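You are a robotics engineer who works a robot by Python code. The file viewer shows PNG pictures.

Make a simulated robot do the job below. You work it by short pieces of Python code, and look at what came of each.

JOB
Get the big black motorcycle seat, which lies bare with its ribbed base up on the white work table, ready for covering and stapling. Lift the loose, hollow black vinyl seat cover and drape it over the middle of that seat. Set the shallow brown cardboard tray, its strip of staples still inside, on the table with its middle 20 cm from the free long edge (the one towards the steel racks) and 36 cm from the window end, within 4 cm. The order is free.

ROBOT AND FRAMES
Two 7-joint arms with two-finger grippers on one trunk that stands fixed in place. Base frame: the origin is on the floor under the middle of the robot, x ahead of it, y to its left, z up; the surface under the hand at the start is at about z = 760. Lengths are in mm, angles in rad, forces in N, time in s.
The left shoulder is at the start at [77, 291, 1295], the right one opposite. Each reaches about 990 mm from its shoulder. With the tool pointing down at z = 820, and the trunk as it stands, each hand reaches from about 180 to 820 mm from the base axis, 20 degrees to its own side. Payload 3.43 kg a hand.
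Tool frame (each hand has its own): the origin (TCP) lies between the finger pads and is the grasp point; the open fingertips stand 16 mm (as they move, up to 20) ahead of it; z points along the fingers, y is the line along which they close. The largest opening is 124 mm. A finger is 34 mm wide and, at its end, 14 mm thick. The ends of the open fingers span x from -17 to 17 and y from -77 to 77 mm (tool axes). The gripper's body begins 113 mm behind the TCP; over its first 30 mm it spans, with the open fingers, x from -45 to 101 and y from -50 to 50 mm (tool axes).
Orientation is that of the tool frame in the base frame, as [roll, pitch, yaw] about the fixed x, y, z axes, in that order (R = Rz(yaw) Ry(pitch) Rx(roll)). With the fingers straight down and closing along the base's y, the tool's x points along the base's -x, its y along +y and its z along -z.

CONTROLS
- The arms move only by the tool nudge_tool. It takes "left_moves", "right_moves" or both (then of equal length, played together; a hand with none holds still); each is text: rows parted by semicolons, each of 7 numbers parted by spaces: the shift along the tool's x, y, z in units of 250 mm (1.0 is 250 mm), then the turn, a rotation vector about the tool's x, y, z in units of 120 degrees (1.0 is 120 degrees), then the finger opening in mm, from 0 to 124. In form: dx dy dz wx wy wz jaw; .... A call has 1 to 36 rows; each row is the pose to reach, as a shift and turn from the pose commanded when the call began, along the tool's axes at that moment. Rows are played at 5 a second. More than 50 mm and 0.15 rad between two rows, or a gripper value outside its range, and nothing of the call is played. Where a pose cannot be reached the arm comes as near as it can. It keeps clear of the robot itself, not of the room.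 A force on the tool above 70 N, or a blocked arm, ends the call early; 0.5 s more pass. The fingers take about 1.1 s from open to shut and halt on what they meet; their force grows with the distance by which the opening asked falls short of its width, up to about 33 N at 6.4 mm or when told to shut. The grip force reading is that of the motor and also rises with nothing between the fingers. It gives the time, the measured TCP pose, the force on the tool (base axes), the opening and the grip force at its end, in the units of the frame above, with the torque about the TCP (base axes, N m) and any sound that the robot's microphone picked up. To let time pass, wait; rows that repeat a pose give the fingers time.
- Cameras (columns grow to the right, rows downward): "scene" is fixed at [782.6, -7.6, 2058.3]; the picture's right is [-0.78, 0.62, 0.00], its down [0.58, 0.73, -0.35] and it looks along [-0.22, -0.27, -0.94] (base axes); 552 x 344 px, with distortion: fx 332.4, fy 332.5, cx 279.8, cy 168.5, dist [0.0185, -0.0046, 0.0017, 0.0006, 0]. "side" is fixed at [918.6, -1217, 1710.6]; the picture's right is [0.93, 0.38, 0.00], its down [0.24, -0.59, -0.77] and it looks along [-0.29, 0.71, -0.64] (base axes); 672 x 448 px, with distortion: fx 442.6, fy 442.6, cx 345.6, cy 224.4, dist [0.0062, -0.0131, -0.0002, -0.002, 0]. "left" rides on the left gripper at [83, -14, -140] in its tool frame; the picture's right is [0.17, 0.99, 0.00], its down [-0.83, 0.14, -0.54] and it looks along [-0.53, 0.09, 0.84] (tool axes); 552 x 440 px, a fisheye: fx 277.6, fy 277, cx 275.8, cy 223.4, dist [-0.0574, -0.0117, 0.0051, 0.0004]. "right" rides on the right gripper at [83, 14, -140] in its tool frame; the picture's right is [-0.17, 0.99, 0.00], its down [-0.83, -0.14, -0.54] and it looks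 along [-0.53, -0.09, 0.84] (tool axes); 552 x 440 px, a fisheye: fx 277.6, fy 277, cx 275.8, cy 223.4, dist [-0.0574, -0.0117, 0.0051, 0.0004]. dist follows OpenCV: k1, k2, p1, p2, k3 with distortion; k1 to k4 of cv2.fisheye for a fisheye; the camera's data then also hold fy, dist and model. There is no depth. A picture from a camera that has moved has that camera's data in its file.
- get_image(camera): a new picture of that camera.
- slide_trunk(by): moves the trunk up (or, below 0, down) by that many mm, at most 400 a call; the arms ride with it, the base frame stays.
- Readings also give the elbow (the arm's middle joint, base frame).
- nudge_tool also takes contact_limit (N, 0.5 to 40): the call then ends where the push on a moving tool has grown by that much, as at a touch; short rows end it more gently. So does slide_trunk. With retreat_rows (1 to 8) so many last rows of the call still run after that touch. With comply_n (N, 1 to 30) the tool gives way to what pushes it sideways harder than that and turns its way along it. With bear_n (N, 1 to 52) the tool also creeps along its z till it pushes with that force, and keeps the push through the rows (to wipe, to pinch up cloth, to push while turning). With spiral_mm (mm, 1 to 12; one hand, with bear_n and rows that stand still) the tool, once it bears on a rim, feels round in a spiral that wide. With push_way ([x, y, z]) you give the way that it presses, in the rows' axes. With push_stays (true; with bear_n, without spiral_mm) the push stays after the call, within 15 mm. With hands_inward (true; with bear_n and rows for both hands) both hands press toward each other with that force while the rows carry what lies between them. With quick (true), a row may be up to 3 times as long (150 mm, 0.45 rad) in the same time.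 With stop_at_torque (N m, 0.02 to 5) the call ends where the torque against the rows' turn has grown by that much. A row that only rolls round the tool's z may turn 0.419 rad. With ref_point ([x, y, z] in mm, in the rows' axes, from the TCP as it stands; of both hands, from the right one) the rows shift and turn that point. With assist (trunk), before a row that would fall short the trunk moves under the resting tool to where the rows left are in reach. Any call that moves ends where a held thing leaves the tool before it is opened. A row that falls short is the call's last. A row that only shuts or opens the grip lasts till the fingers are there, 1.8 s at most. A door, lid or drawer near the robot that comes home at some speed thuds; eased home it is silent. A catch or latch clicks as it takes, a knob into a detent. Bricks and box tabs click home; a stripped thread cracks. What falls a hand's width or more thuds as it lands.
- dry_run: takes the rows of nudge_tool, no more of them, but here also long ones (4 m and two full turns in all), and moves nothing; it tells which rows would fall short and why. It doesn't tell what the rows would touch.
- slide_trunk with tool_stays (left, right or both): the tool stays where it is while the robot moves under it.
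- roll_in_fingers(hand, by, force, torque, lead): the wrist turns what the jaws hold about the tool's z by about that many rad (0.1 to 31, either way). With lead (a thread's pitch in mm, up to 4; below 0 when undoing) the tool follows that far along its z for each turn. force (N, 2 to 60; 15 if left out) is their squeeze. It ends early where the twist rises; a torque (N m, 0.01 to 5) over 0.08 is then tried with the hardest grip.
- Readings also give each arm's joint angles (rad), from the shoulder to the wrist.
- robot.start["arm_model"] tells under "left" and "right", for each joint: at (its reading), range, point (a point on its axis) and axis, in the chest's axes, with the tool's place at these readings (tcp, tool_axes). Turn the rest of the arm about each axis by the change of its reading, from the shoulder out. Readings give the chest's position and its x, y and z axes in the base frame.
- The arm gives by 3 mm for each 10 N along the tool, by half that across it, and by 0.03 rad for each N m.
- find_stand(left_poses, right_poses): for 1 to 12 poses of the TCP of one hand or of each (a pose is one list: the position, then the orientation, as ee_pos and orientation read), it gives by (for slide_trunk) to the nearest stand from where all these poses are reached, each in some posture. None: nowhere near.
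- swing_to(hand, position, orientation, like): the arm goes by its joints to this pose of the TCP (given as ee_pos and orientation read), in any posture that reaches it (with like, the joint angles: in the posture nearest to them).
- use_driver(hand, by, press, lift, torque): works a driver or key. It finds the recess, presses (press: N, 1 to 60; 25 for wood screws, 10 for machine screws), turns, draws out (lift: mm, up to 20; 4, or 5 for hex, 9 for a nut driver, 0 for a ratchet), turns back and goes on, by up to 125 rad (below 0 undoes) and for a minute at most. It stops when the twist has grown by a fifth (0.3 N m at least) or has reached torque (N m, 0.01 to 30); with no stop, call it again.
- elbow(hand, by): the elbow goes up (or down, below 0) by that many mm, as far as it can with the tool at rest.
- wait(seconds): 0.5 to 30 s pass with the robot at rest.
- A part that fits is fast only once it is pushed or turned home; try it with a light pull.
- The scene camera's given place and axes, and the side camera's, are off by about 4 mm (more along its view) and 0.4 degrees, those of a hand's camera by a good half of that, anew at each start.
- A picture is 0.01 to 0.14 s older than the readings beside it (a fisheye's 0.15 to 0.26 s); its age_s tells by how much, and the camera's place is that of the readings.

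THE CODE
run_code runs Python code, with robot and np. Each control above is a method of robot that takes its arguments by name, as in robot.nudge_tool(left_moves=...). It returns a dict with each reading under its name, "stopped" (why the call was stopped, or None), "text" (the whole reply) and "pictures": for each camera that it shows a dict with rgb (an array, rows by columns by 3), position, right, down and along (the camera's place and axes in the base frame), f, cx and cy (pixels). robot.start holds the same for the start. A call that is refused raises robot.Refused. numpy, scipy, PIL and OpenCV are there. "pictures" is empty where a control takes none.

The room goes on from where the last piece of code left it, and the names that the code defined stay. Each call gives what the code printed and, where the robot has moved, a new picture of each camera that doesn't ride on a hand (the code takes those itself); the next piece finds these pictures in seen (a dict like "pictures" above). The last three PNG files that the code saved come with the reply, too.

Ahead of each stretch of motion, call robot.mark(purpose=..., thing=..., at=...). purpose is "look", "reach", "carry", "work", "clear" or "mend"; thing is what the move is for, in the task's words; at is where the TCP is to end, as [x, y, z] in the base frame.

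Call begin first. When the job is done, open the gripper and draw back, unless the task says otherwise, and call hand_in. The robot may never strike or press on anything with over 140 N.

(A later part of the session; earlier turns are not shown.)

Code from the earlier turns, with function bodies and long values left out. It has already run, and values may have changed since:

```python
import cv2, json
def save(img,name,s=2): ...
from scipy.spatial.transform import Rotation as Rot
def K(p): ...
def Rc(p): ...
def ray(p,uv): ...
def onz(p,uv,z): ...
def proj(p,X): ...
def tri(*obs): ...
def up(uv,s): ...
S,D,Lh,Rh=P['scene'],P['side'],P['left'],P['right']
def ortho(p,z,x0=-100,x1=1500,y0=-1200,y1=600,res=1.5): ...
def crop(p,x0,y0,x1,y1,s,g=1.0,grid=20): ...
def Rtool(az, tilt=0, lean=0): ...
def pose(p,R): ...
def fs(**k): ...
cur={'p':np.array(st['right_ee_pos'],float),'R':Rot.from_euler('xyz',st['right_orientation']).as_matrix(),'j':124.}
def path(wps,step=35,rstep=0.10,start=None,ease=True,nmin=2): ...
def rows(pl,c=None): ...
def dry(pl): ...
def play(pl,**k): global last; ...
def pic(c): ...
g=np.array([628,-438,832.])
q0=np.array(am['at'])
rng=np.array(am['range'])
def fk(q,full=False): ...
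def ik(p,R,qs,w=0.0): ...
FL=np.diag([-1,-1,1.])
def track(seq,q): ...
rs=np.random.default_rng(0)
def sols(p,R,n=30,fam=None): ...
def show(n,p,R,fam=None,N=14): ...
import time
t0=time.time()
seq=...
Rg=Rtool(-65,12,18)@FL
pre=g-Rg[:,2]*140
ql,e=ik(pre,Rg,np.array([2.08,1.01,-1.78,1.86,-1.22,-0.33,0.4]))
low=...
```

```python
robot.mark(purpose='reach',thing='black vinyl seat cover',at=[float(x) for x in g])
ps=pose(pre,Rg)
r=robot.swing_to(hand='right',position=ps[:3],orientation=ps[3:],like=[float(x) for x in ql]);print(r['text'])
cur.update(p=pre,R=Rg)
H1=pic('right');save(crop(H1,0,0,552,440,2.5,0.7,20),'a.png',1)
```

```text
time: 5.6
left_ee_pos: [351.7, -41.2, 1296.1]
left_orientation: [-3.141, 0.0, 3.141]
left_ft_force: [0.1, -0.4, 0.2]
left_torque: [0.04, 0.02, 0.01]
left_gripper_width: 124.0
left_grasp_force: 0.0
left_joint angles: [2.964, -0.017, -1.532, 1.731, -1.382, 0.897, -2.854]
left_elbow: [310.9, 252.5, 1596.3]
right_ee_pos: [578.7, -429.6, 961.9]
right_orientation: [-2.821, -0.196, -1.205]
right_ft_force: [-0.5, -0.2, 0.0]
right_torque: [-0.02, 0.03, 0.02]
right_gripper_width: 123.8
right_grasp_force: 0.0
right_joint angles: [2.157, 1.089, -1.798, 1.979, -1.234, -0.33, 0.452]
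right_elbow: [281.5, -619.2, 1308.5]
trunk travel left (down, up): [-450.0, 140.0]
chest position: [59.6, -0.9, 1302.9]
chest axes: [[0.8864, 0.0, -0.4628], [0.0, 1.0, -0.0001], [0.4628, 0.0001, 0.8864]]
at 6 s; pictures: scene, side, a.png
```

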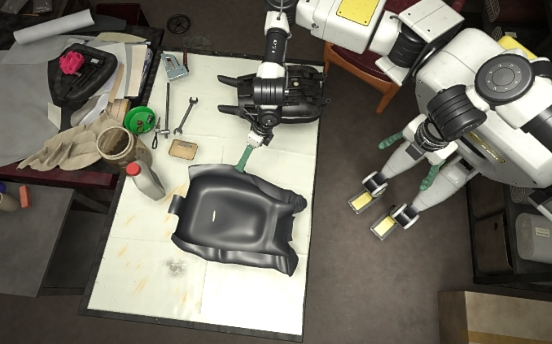

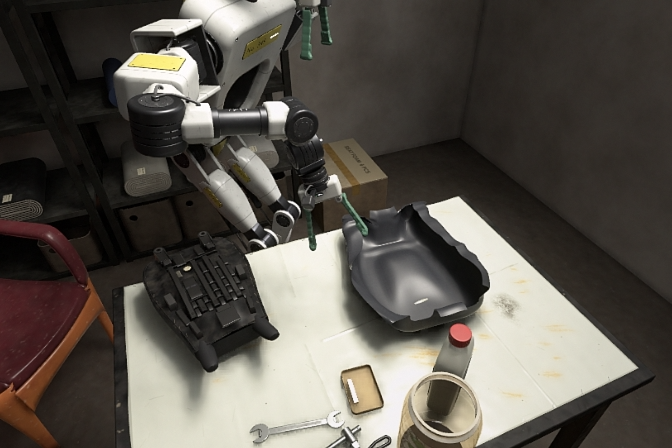

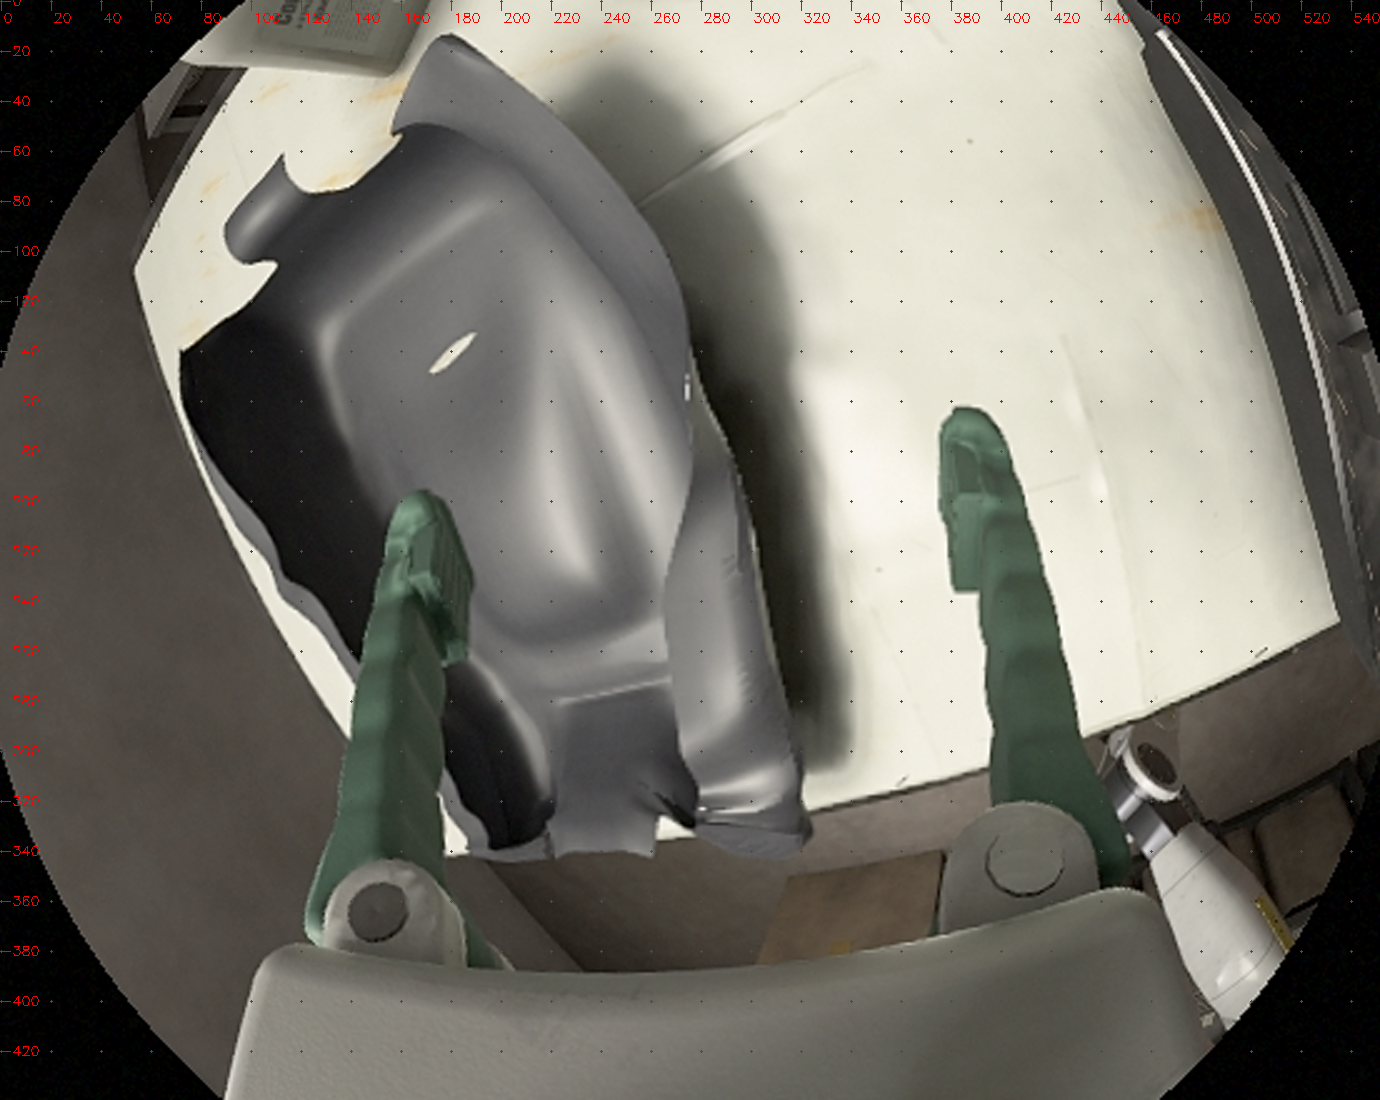

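```python
print(H1['position'])
print('twist',tri((H1,(275,150)),(D,(350.5,268))),tri((H1,(275,150)),(S,(247,173))))
print('rfl',tri((H1,(179,13.5)),(S,(188,166)),(D,(392,323))))
print('slit',tri((H1,(189.5,133)),(S,(214,210)),(D,(414,303.5))))
im=crop(H1,160,40,360,300,4.5,0.6,20)
for X,c in ((g,(255,0,0)),(g-Rg[:,2]*30,(0,255,0)),(g+Rg[:,2]*16,(0,0,255)),(g+Rg[:,0]*17,(255,255,0)),(g-Rg[:,0]*17,(255,255,0)),(g+Rg[:,1]*10,(0,255,255)),(g-Rg[:,1]*10,(0,255,255))):
    u=proj(H1,X);cv2.circle(im,(int((u[0]-160+.5)*4.5),int((u[1]-40+.5)*4.5)),4,c,-1)
save(im,'a.png',1)
# centroid of the cover seen from above
o=ortho(S,830,450,1020,-640,20,2)
gray=cv2.cvtColor(S['rgb'],cv2.COLOR_RGB2GRAY);m=(gray<185).astype(np.uint8);m[:162]=0;m[280:]=0;m[:,:167]=0;m[:,308:]=0
n,lab=cv2.connectedComponents(m);vv,uu=np.nonzero(lab==lab[225,230]);X=onz(S,np.c_[uu,vv],820);print('centroid',X.mean(0))
S1=seen['scene']
gray=cv2.cvtColor(seen['side']['rgb'],cv2.COLOR_RGB2GRAY)
```

```text
[ 544.5 -504.  1104.6]
twist (array([ 616.3, -445. ,  875. ]), [1.2, 1.2]) (array([ 619.8, -432. ,  838.8]), [8.3, 8.3])
rfl (array([ 773.4, -575.2,  870.5]), [4.9, 5.0, 3.3])
slit (array([ 792.7, -406.2,  765.3]), [3.5, 5.4, 2.8])
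centroid [ 746.30185448 -313.74638324  820.        ]
at 6 s; pictures: a.png
```

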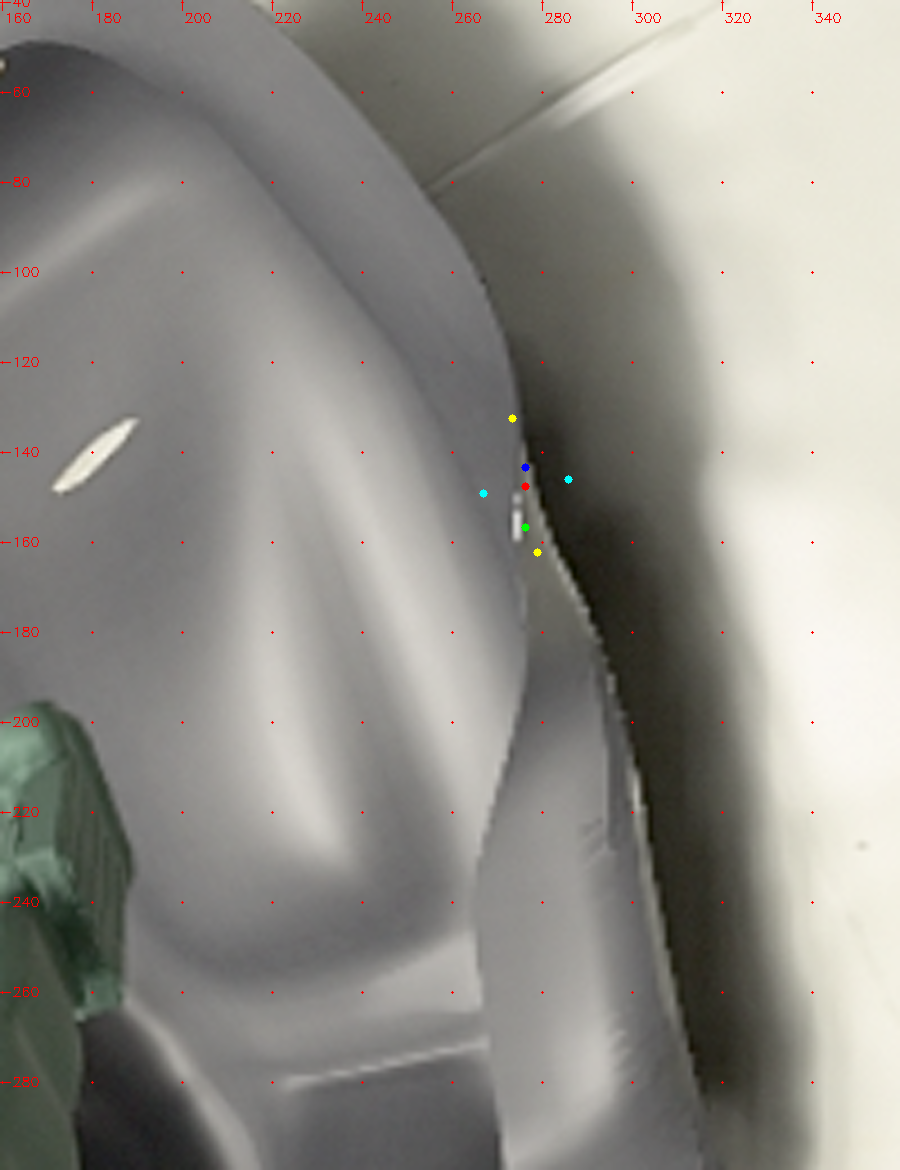

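```python
g=np.array([632,-438,826.]);Rg=Rtool(-61,12,18)@FL
robot.mark(purpose='reach',thing='black vinyl seat cover',at=g.tolist())
pl=path([(g-Rg[:,2]*65,Rg,72),(g,Rg,56)],step=26)
r=play(pl)
H2=pic('right');D2=pic('side')
save(crop(H2,0,0,552,440,2,0.7,20),'a.png',1)
if not r['stopped'] and np.linalg.norm(r['right_ft_force'])<4:
    r=play([(g,Rg,0)])
    H3=pic('right');D3=pic('side')
    save(crop(H3,0,0,552,440,2,0.7,20),'b.png',1)
    save(np.hstack([crop(D2,290,170,510,350,4,0.6,20),crop(D3,290,170,510,350,4,0.6,20)]),'c.png',1)
```

```text
time: 7.8
left_ee_pos: [351.7, -41.4, 1296.2]
left_orientation: [-3.141, 0.0, 3.141]
left_ft_force: [-0.3, 0.5, -0.2]
left_torque: [0.02, 0.03, -0.01]
left_gripper_width: 124.0
left_grasp_force: 0.1
left_joint angles: [2.957, -0.017, -1.532, 1.735, -1.381, 0.894, -2.848]
left_elbow: [312.4, 252.7, 1599.5]
right_ee_pos: [631.0, -437.7, 826.6]
right_orientation: [-2.824, -0.2, -1.127]
right_ft_force: [-0.6, 0.3, 0.4]
right_torque: [-0.02, 0.01, 0.01]
right_gripper_width: 55.2
right_grasp_force: 0.0
right_joint angles: [1.885, 0.955, -1.864, 1.623, -0.859, -0.367, 0.11]
right_elbow: [319.8, -586.7, 1245.9]
right joints allow a turn about the tool's z of: [3.142, -3.316]
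trunk travel left (down, up): [-450.0, 140.0]
chest position: [59.4, 0.0, 1303.7]
chest axes: [[0.8876, 0.0, -0.4607], [0.0, 1.0, 0.0], [0.4607, 0.0, 0.8876]]
Traceback (most recent call last):
  File "code14", line 5, in <module>
    r=play(pl)
  File "code7", line 32, in play
    print(r['text']);print('err',(mp-pl[-1][0]).round(1),Rot.from_matrix(mR.T@pl[-1][1]).magnitude().round(3))
                                                         ^^^^^^^^^^^^^^^^^^^^^^^^^^^^^^^^^^^^^^^^^^^^^^^^^
AttributeError: 'float' object has no attribute 'round'
at 8 s; pictures: scene, side
```

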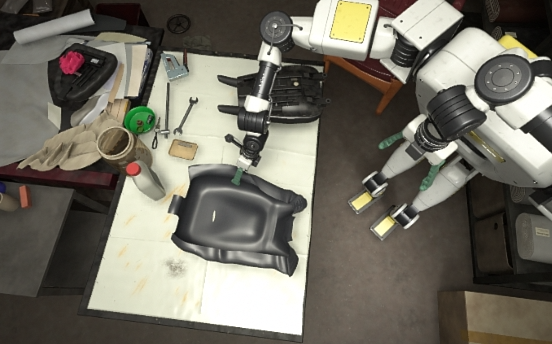

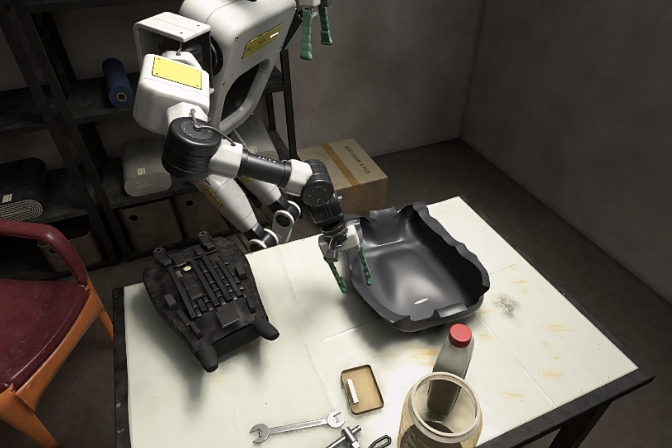

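```python
def play(pl,**k):
    global last
    r=robot.nudge_tool(right_moves=rows(pl),**k);last=r
    mp=np.array(r['right_ee_pos'],float);mR=Rot.from_euler('xyz',r['right_orientation']).as_matrix()
    if r['stopped'] or np.linalg.norm(mp-pl[-1][0])>8: cur.update(p=mp,R=mR,j=pl[-1][2]);print('!! resync')
    else: cur.update(p=pl[-1][0],R=pl[-1][1],j=pl[-1][2])
    print('\n'.join(l for l in r['text'].split('\n') if not l.startswith('left_')));print('err',(mp-pl[-1][0]).round(1),round(Rot.from_matrix(mR.T@pl[-1][1]).magnitude(),3))
    return r
H2=pic('right');D2=pic('side')
save(crop(H2,0,0,552,440,2,0.7,20),'a.png',1)
r=play([(g,Rg,0)])
H3=pic('right');D3=pic('side')
save(crop(H3,0,0,552,440,2,0.7,20),'b.png',1)
save(np.hstack([crop(D2,290,170,510,350,4,0.6,20),crop(D3,290,170,510,350,4,0.6,20)]),'c.png',1)
```

```text
time: 9.1
right_ee_pos: [631.1, -437.4, 826.7]
right_orientation: [-2.822, -0.199, -1.127]
right_ft_force: [-2.6, -0.6, 1.7]
right_mean force: [0.17, 0.16, 0.26]
right_torque: [-0.02, -0.02, 0.0]
right_gripper_width: 1.4
right_grasp_force: 31.1
right_joint angles: [1.883, 0.956, -1.864, 1.623, -0.859, -0.365, 0.11]
right_elbow: [319.8, -589.9, 1245.0]
right joints allow a turn about the tool's z of: [3.142, -3.316]
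trunk travel left (down, up): [-450.0, 140.0]
chest position: [59.4, 0.1, 1303.6]
chest axes: [[0.8875, 0.0, -0.4607], [0.0, 1.0, 0.0], [0.4607, 0.0, 0.8875]]
err [-0.9  0.6  0.7] 0.003
at 9 s; pictures: scene, side, a.png, b.png, c.png
```

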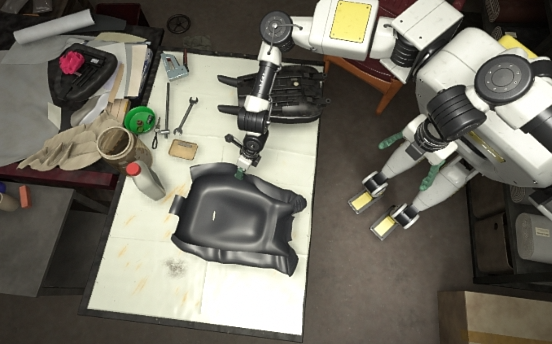

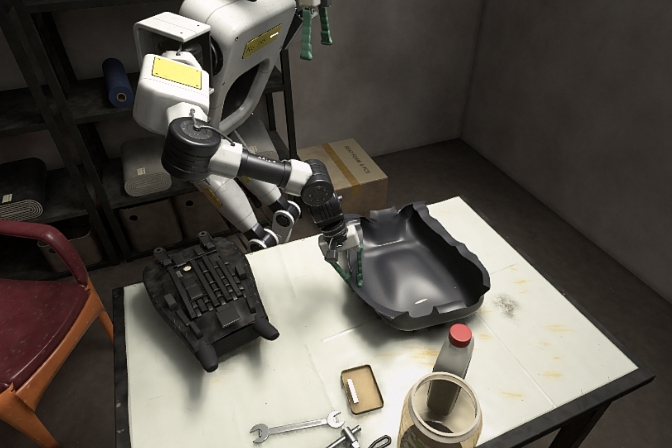

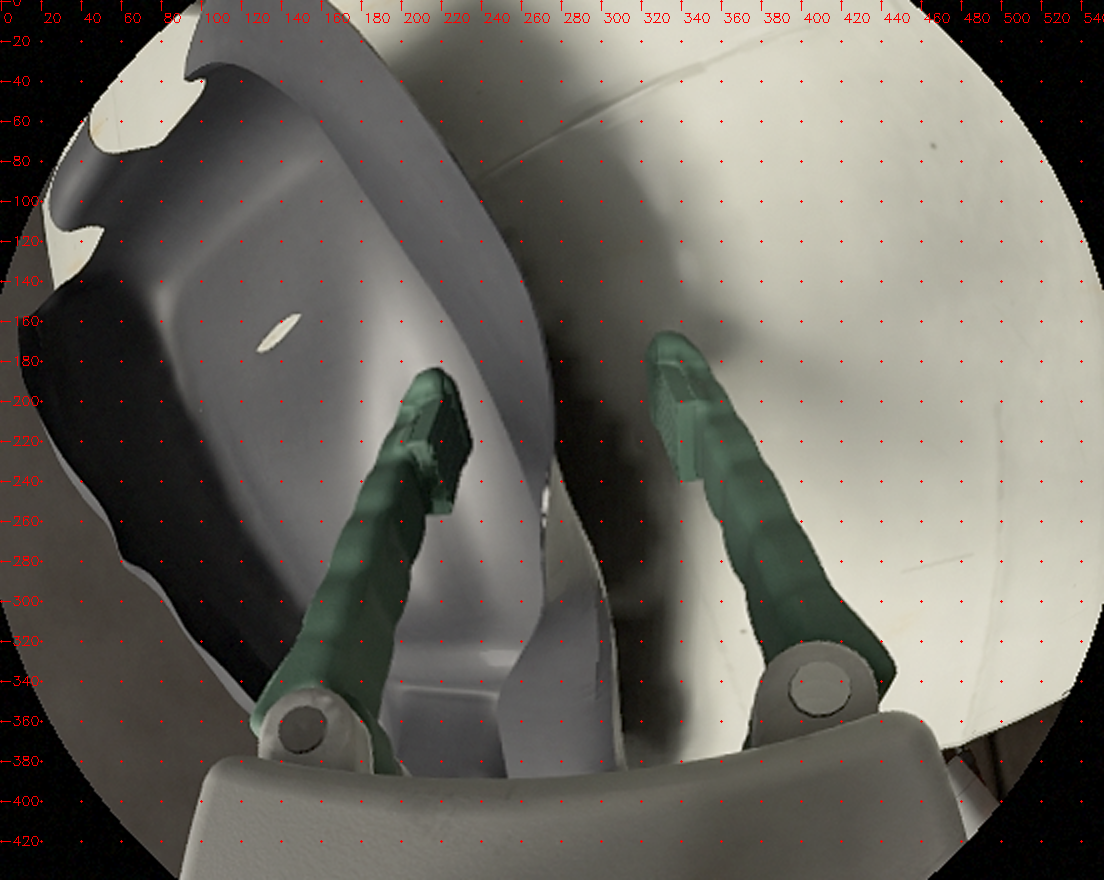

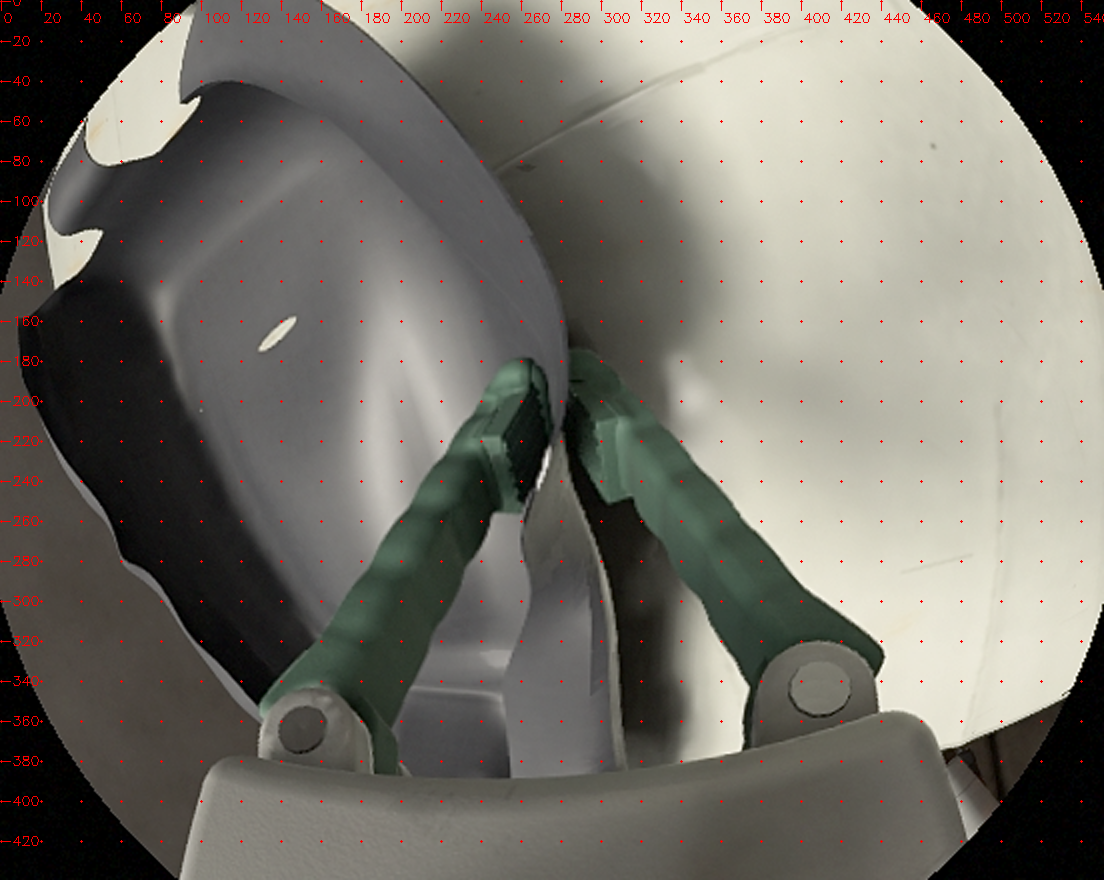

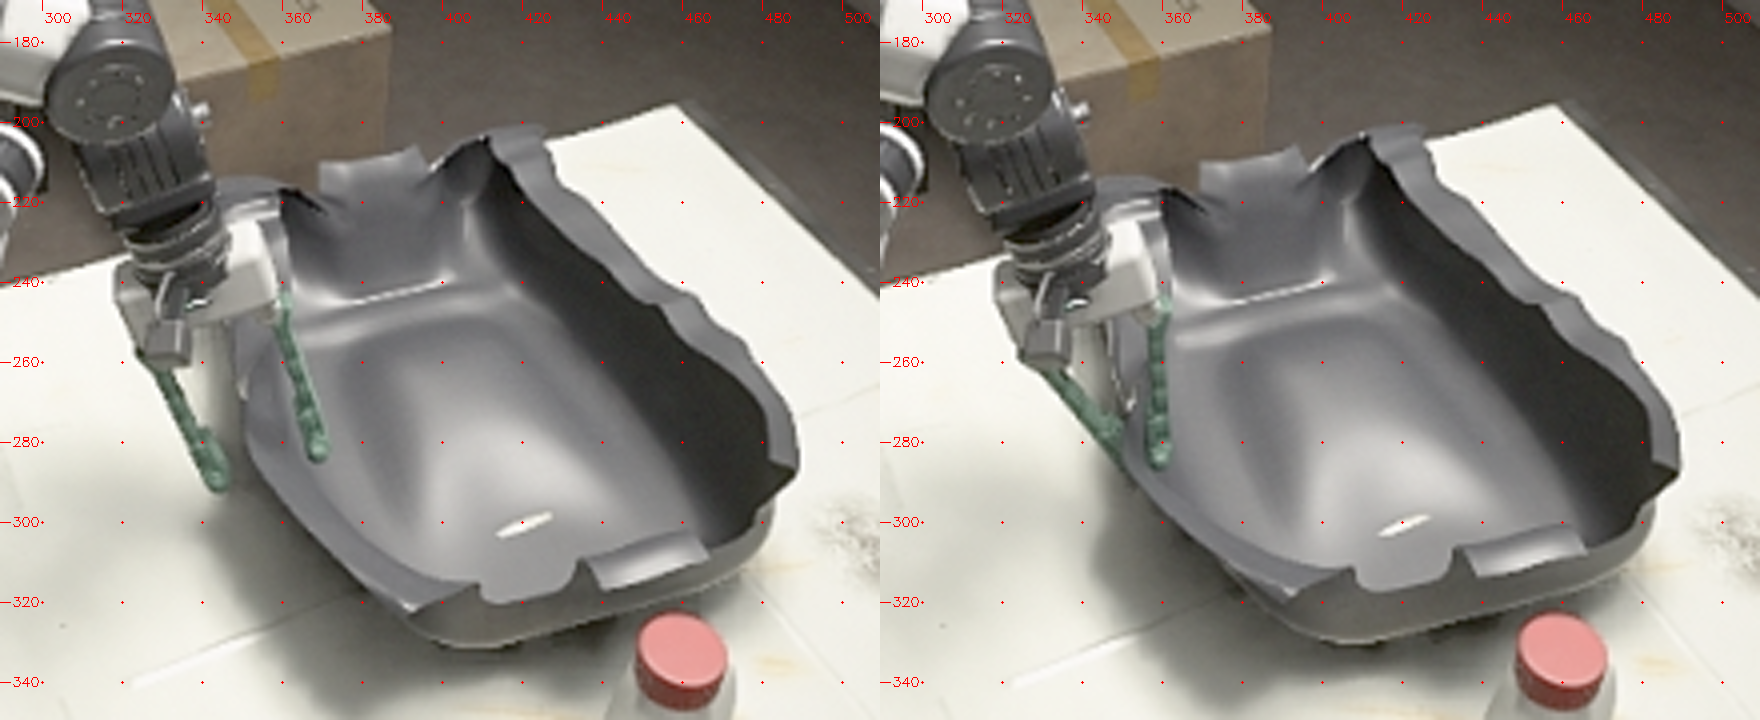

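```python
robot.mark(purpose='carry',thing='black vinyl seat cover',at=[195,-765,950])
R1=Rtool(-60,12,26)@FL
pl=path([((625,-441,900),Rtool(-61,12,21)@FL,0),((595,-455,1030),R1,0)],step=22)
r=play(pl)
def views(sb=(140,40,360,290),db=(100,130,520,420)):
    global Hn,Dn,Sn,Ln
    Hn=pic('right');Dn=pic('side');Sn=pic('scene');Ln=pic('left')
    save(np.hstack([crop(Ln,0,0,552,440,1.7,0.7,40),crop(Hn,0,0,552,440,1.7,0.7,40)]),'a.png',1)
    save(crop(Sn,*sb,5,0.6,20),'b.png',1)
    save(crop(Dn,*db,3.5,0.6,20),'c.png',1)
views()
```

```text
time: 12.2
right_ee_pos: [595.7, -455.2, 1029.2]
right_orientation: [-2.684, -0.186, -1.143]
right_ft_force: [-0.4, -0.4, -0.4]
right_torque: [-0.03, 0.01, 0.02]
right_gripper_width: 1.6
right_grasp_force: 33.0
right_joint angles: [2.225, 1.241, -1.709, 1.993, -1.183, -0.241, 0.239]
right_elbow: [229.8, -645.4, 1316.0]
right joints allow a turn about the tool's z of: [2.793, -3.142]
trunk travel left (down, up): [-450.0, 140.0]
chest position: [59.7, -0.6, 1303.6]
chest axes: [[0.8869, 0.0, -0.4619], [0.0, 1.0, 0.0], [0.4619, 0.0, 0.8869]]
err [ 0.7 -0.2 -0.8] 0.006
at 13 s; pictures: scene, side, a.png, b.png, c.png
```

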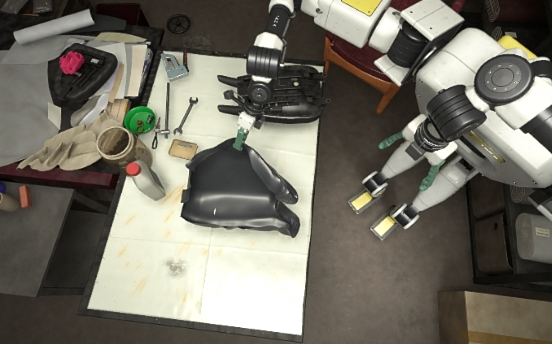

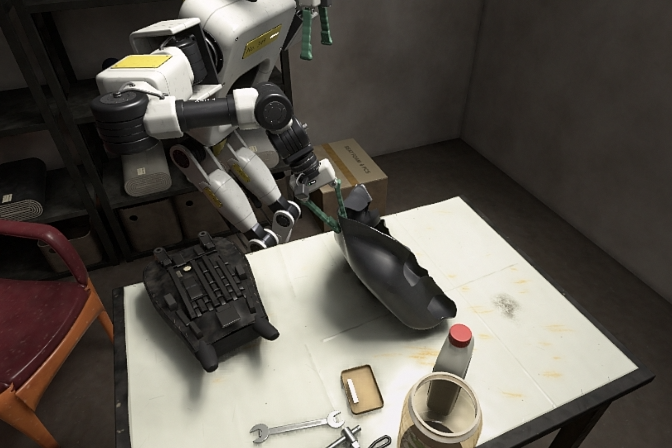

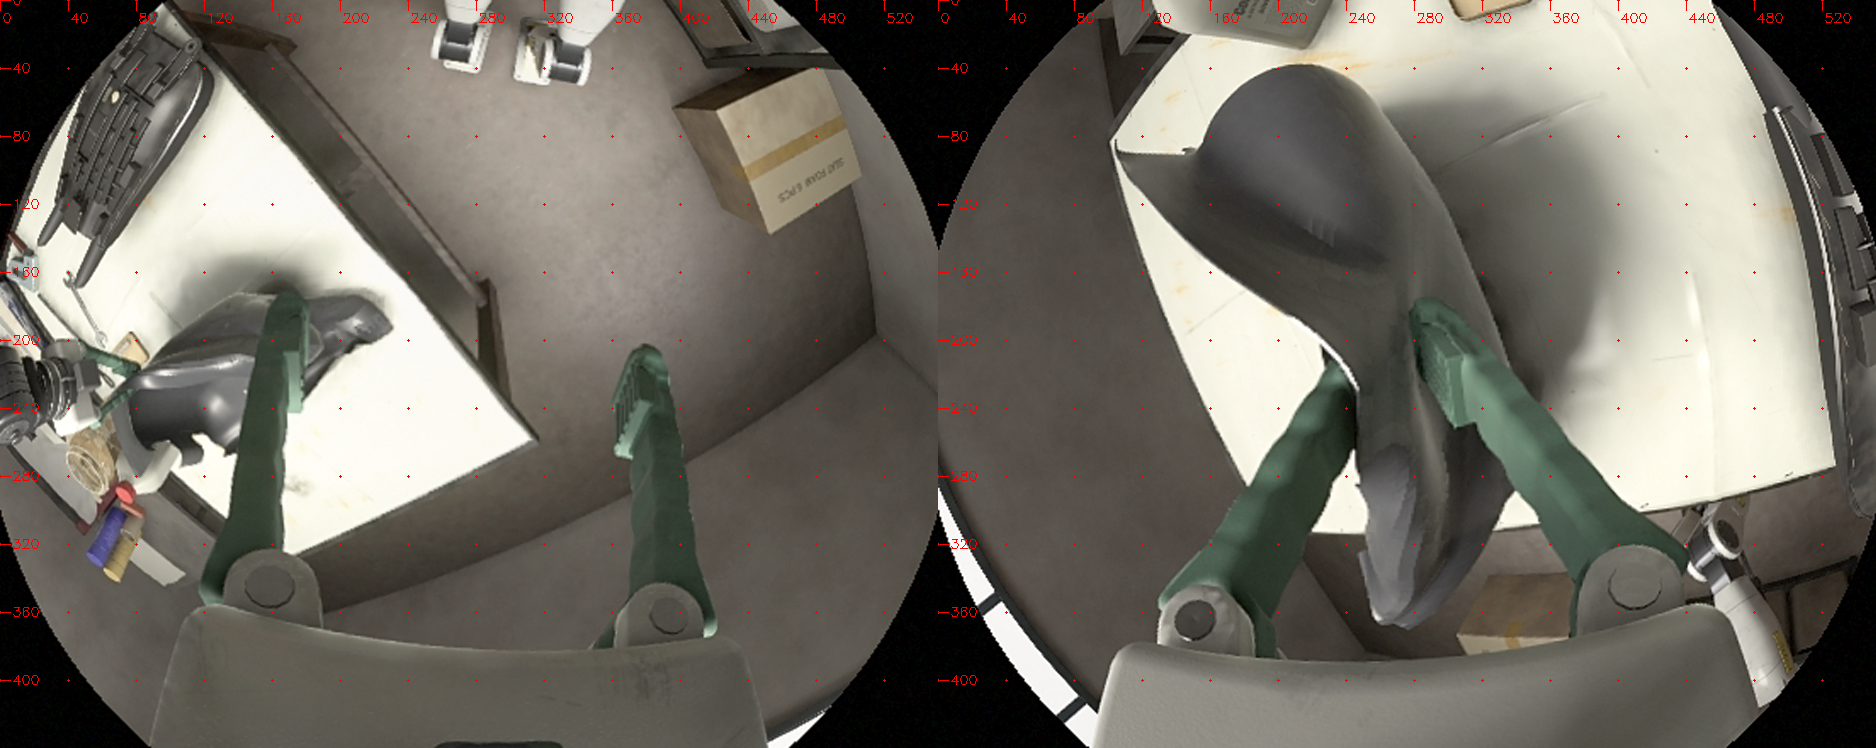

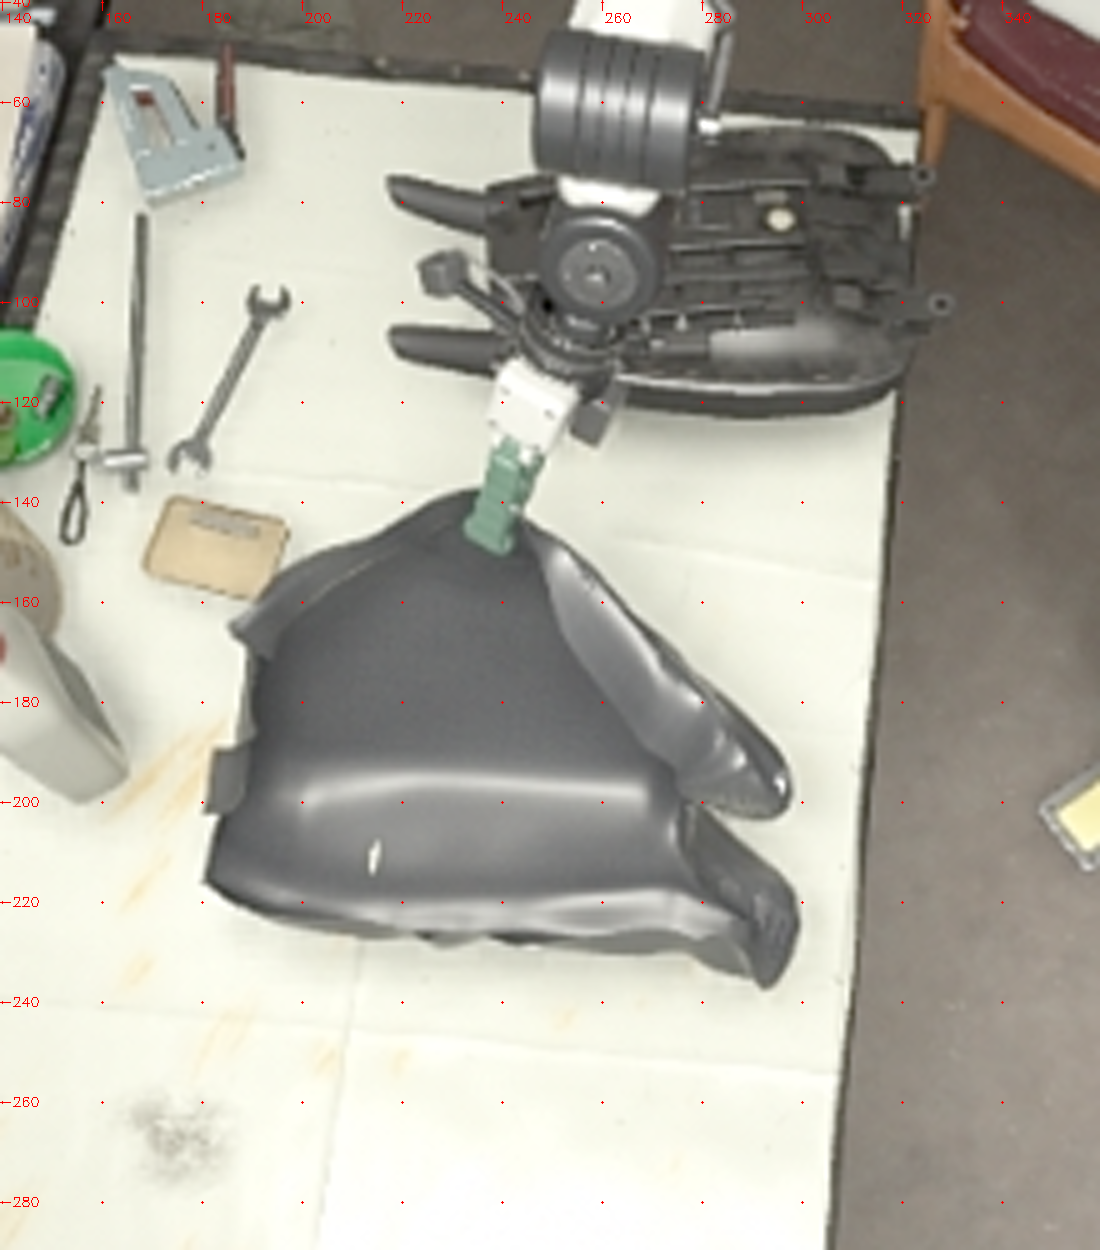

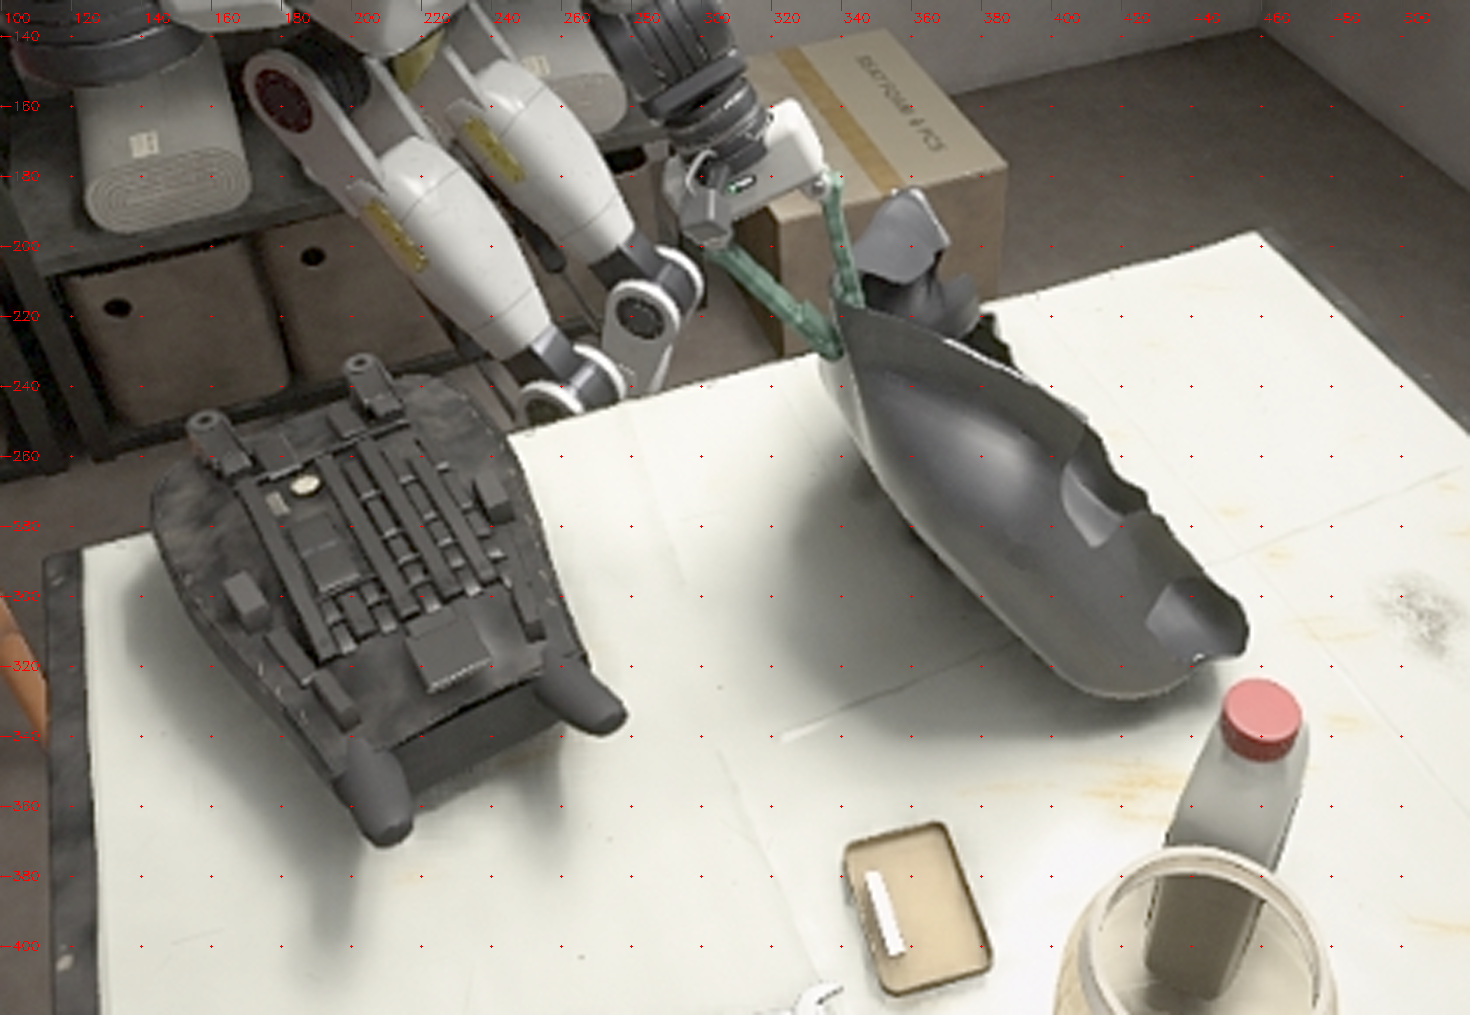

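```python
print('contact',onz(Sn,(214.5,211),765))
print('far tab',tri((Sn,(182,189.5)),(Dn,(407,286))))
for lean,tilt in ((35,12),(45,12),(45,25)):
    pl=path([((540,-490,1170),Rtool(-58,tilt,(lean+26)/2)@FL,0),((420,-575,1250),Rtool(-55,tilt,lean)@FL,0),((300,-660,1200),Rtool(-55,tilt,lean)@FL,0),((195,-765,960),Rtool(-55,12,30)@FL,0)],step=30)
    dry(pl)
```

```text
contact [ 798.52513956 -403.6415631   765.        ]
far tab (array([ 812.7, -494.2,  928.8]), [30.2, 30.2])
28 right hand would fall short: row 8, 9, 10, 11, 12, 13, 14, 15, 16, 17, 18, 19, 20, 21, 22, 23, 24, 25, 26 (row 8: joint 1, 5 at its end (1 is at the shoulder); short by 11.0 mm and 0.0 rad; another posture of the arm reaches the last pose; with assist the robot looks for a place from which the rows are in reach)
28 every row is in reach
28 right hand would fall short: row 9 (row 9: joint 1, 5 at its end (1 is at the shoulder); short by 30.0 mm and 0.035 rad; another posture of the arm reaches the last pose; with assist the robot looks for a place from which the rows are in reach)
at 13 s; pictures: scene, side
```

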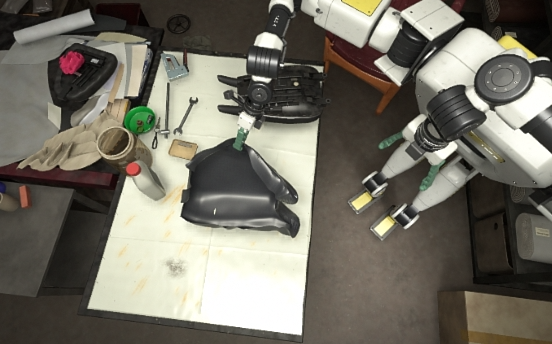

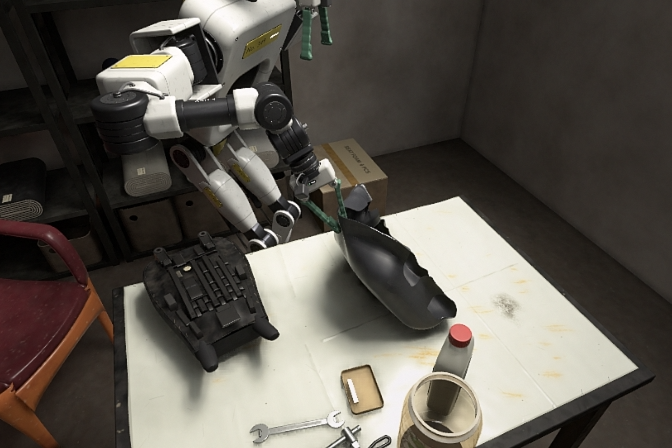

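```python
a=onz(D,up((295,662),2.5),0);b=onz(S,up((1425,845),3),0);nn=np.array([.707,-.707,0])
print('rack front',a,b,a@nn,b@nn,'elbow',np.array([-157,-599,0])@nn)
w=[((555,-490,1150),Rtool(-56,9,40)@FL,0),((450,-565,1240),Rtool(-52,8,50)@FL,0)]
pl=path(w,step=24)
t=robot.dry_run(right_moves=rows(pl))['text'];print(t)
dry(path(w+[((300,-660,1200),Rtool(-52,8,50)@FL,0),((195,-765,960),Rtool(-52,10,30)@FL,0)],step=30))
if t.startswith('every'):
    r=play(pl)
    views((160,0,380,250),(80,90,500,400))
```

```text
rack front [-8.83337792e+02 -8.83783944e+01  2.27373675e-13] [-145.8517574   645.90119152    0.        ] -562.0362943832082 -559.7693348882018 elbow 312.49399999999997
every row is in reach
28 every row is in reach
time: 16.0
right_ee_pos: [450.7, -563.7, 1240.1]
right_orientation: [-2.267, -0.093, -1.015]
right_ft_force: [-0.3, -0.5, -1.3]
right_torque: [-0.01, 0.02, 0.01]
right_gripper_width: 1.6
right_grasp_force: 32.7
right_joint angles: [2.368, 1.852, -1.223, 2.03, -1.309, 0.414, -0.215]
right_elbow: [0.7, -668.6, 1277.2]
right joints allow a turn about the tool's z of: [3.142, -2.793]
trunk travel left (down, up): [-450.0, 140.0]
chest position: [59.9, -0.8, 1303.8]
chest axes: [[0.887, 0.0, -0.4618], [0.0001, 1.0, 0.0001], [0.4618, -0.0002, 0.887]]
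err [0.7 1.3 0.1] 0.004
at 16 s; pictures: scene, side, a.png, b.png, c.png
```

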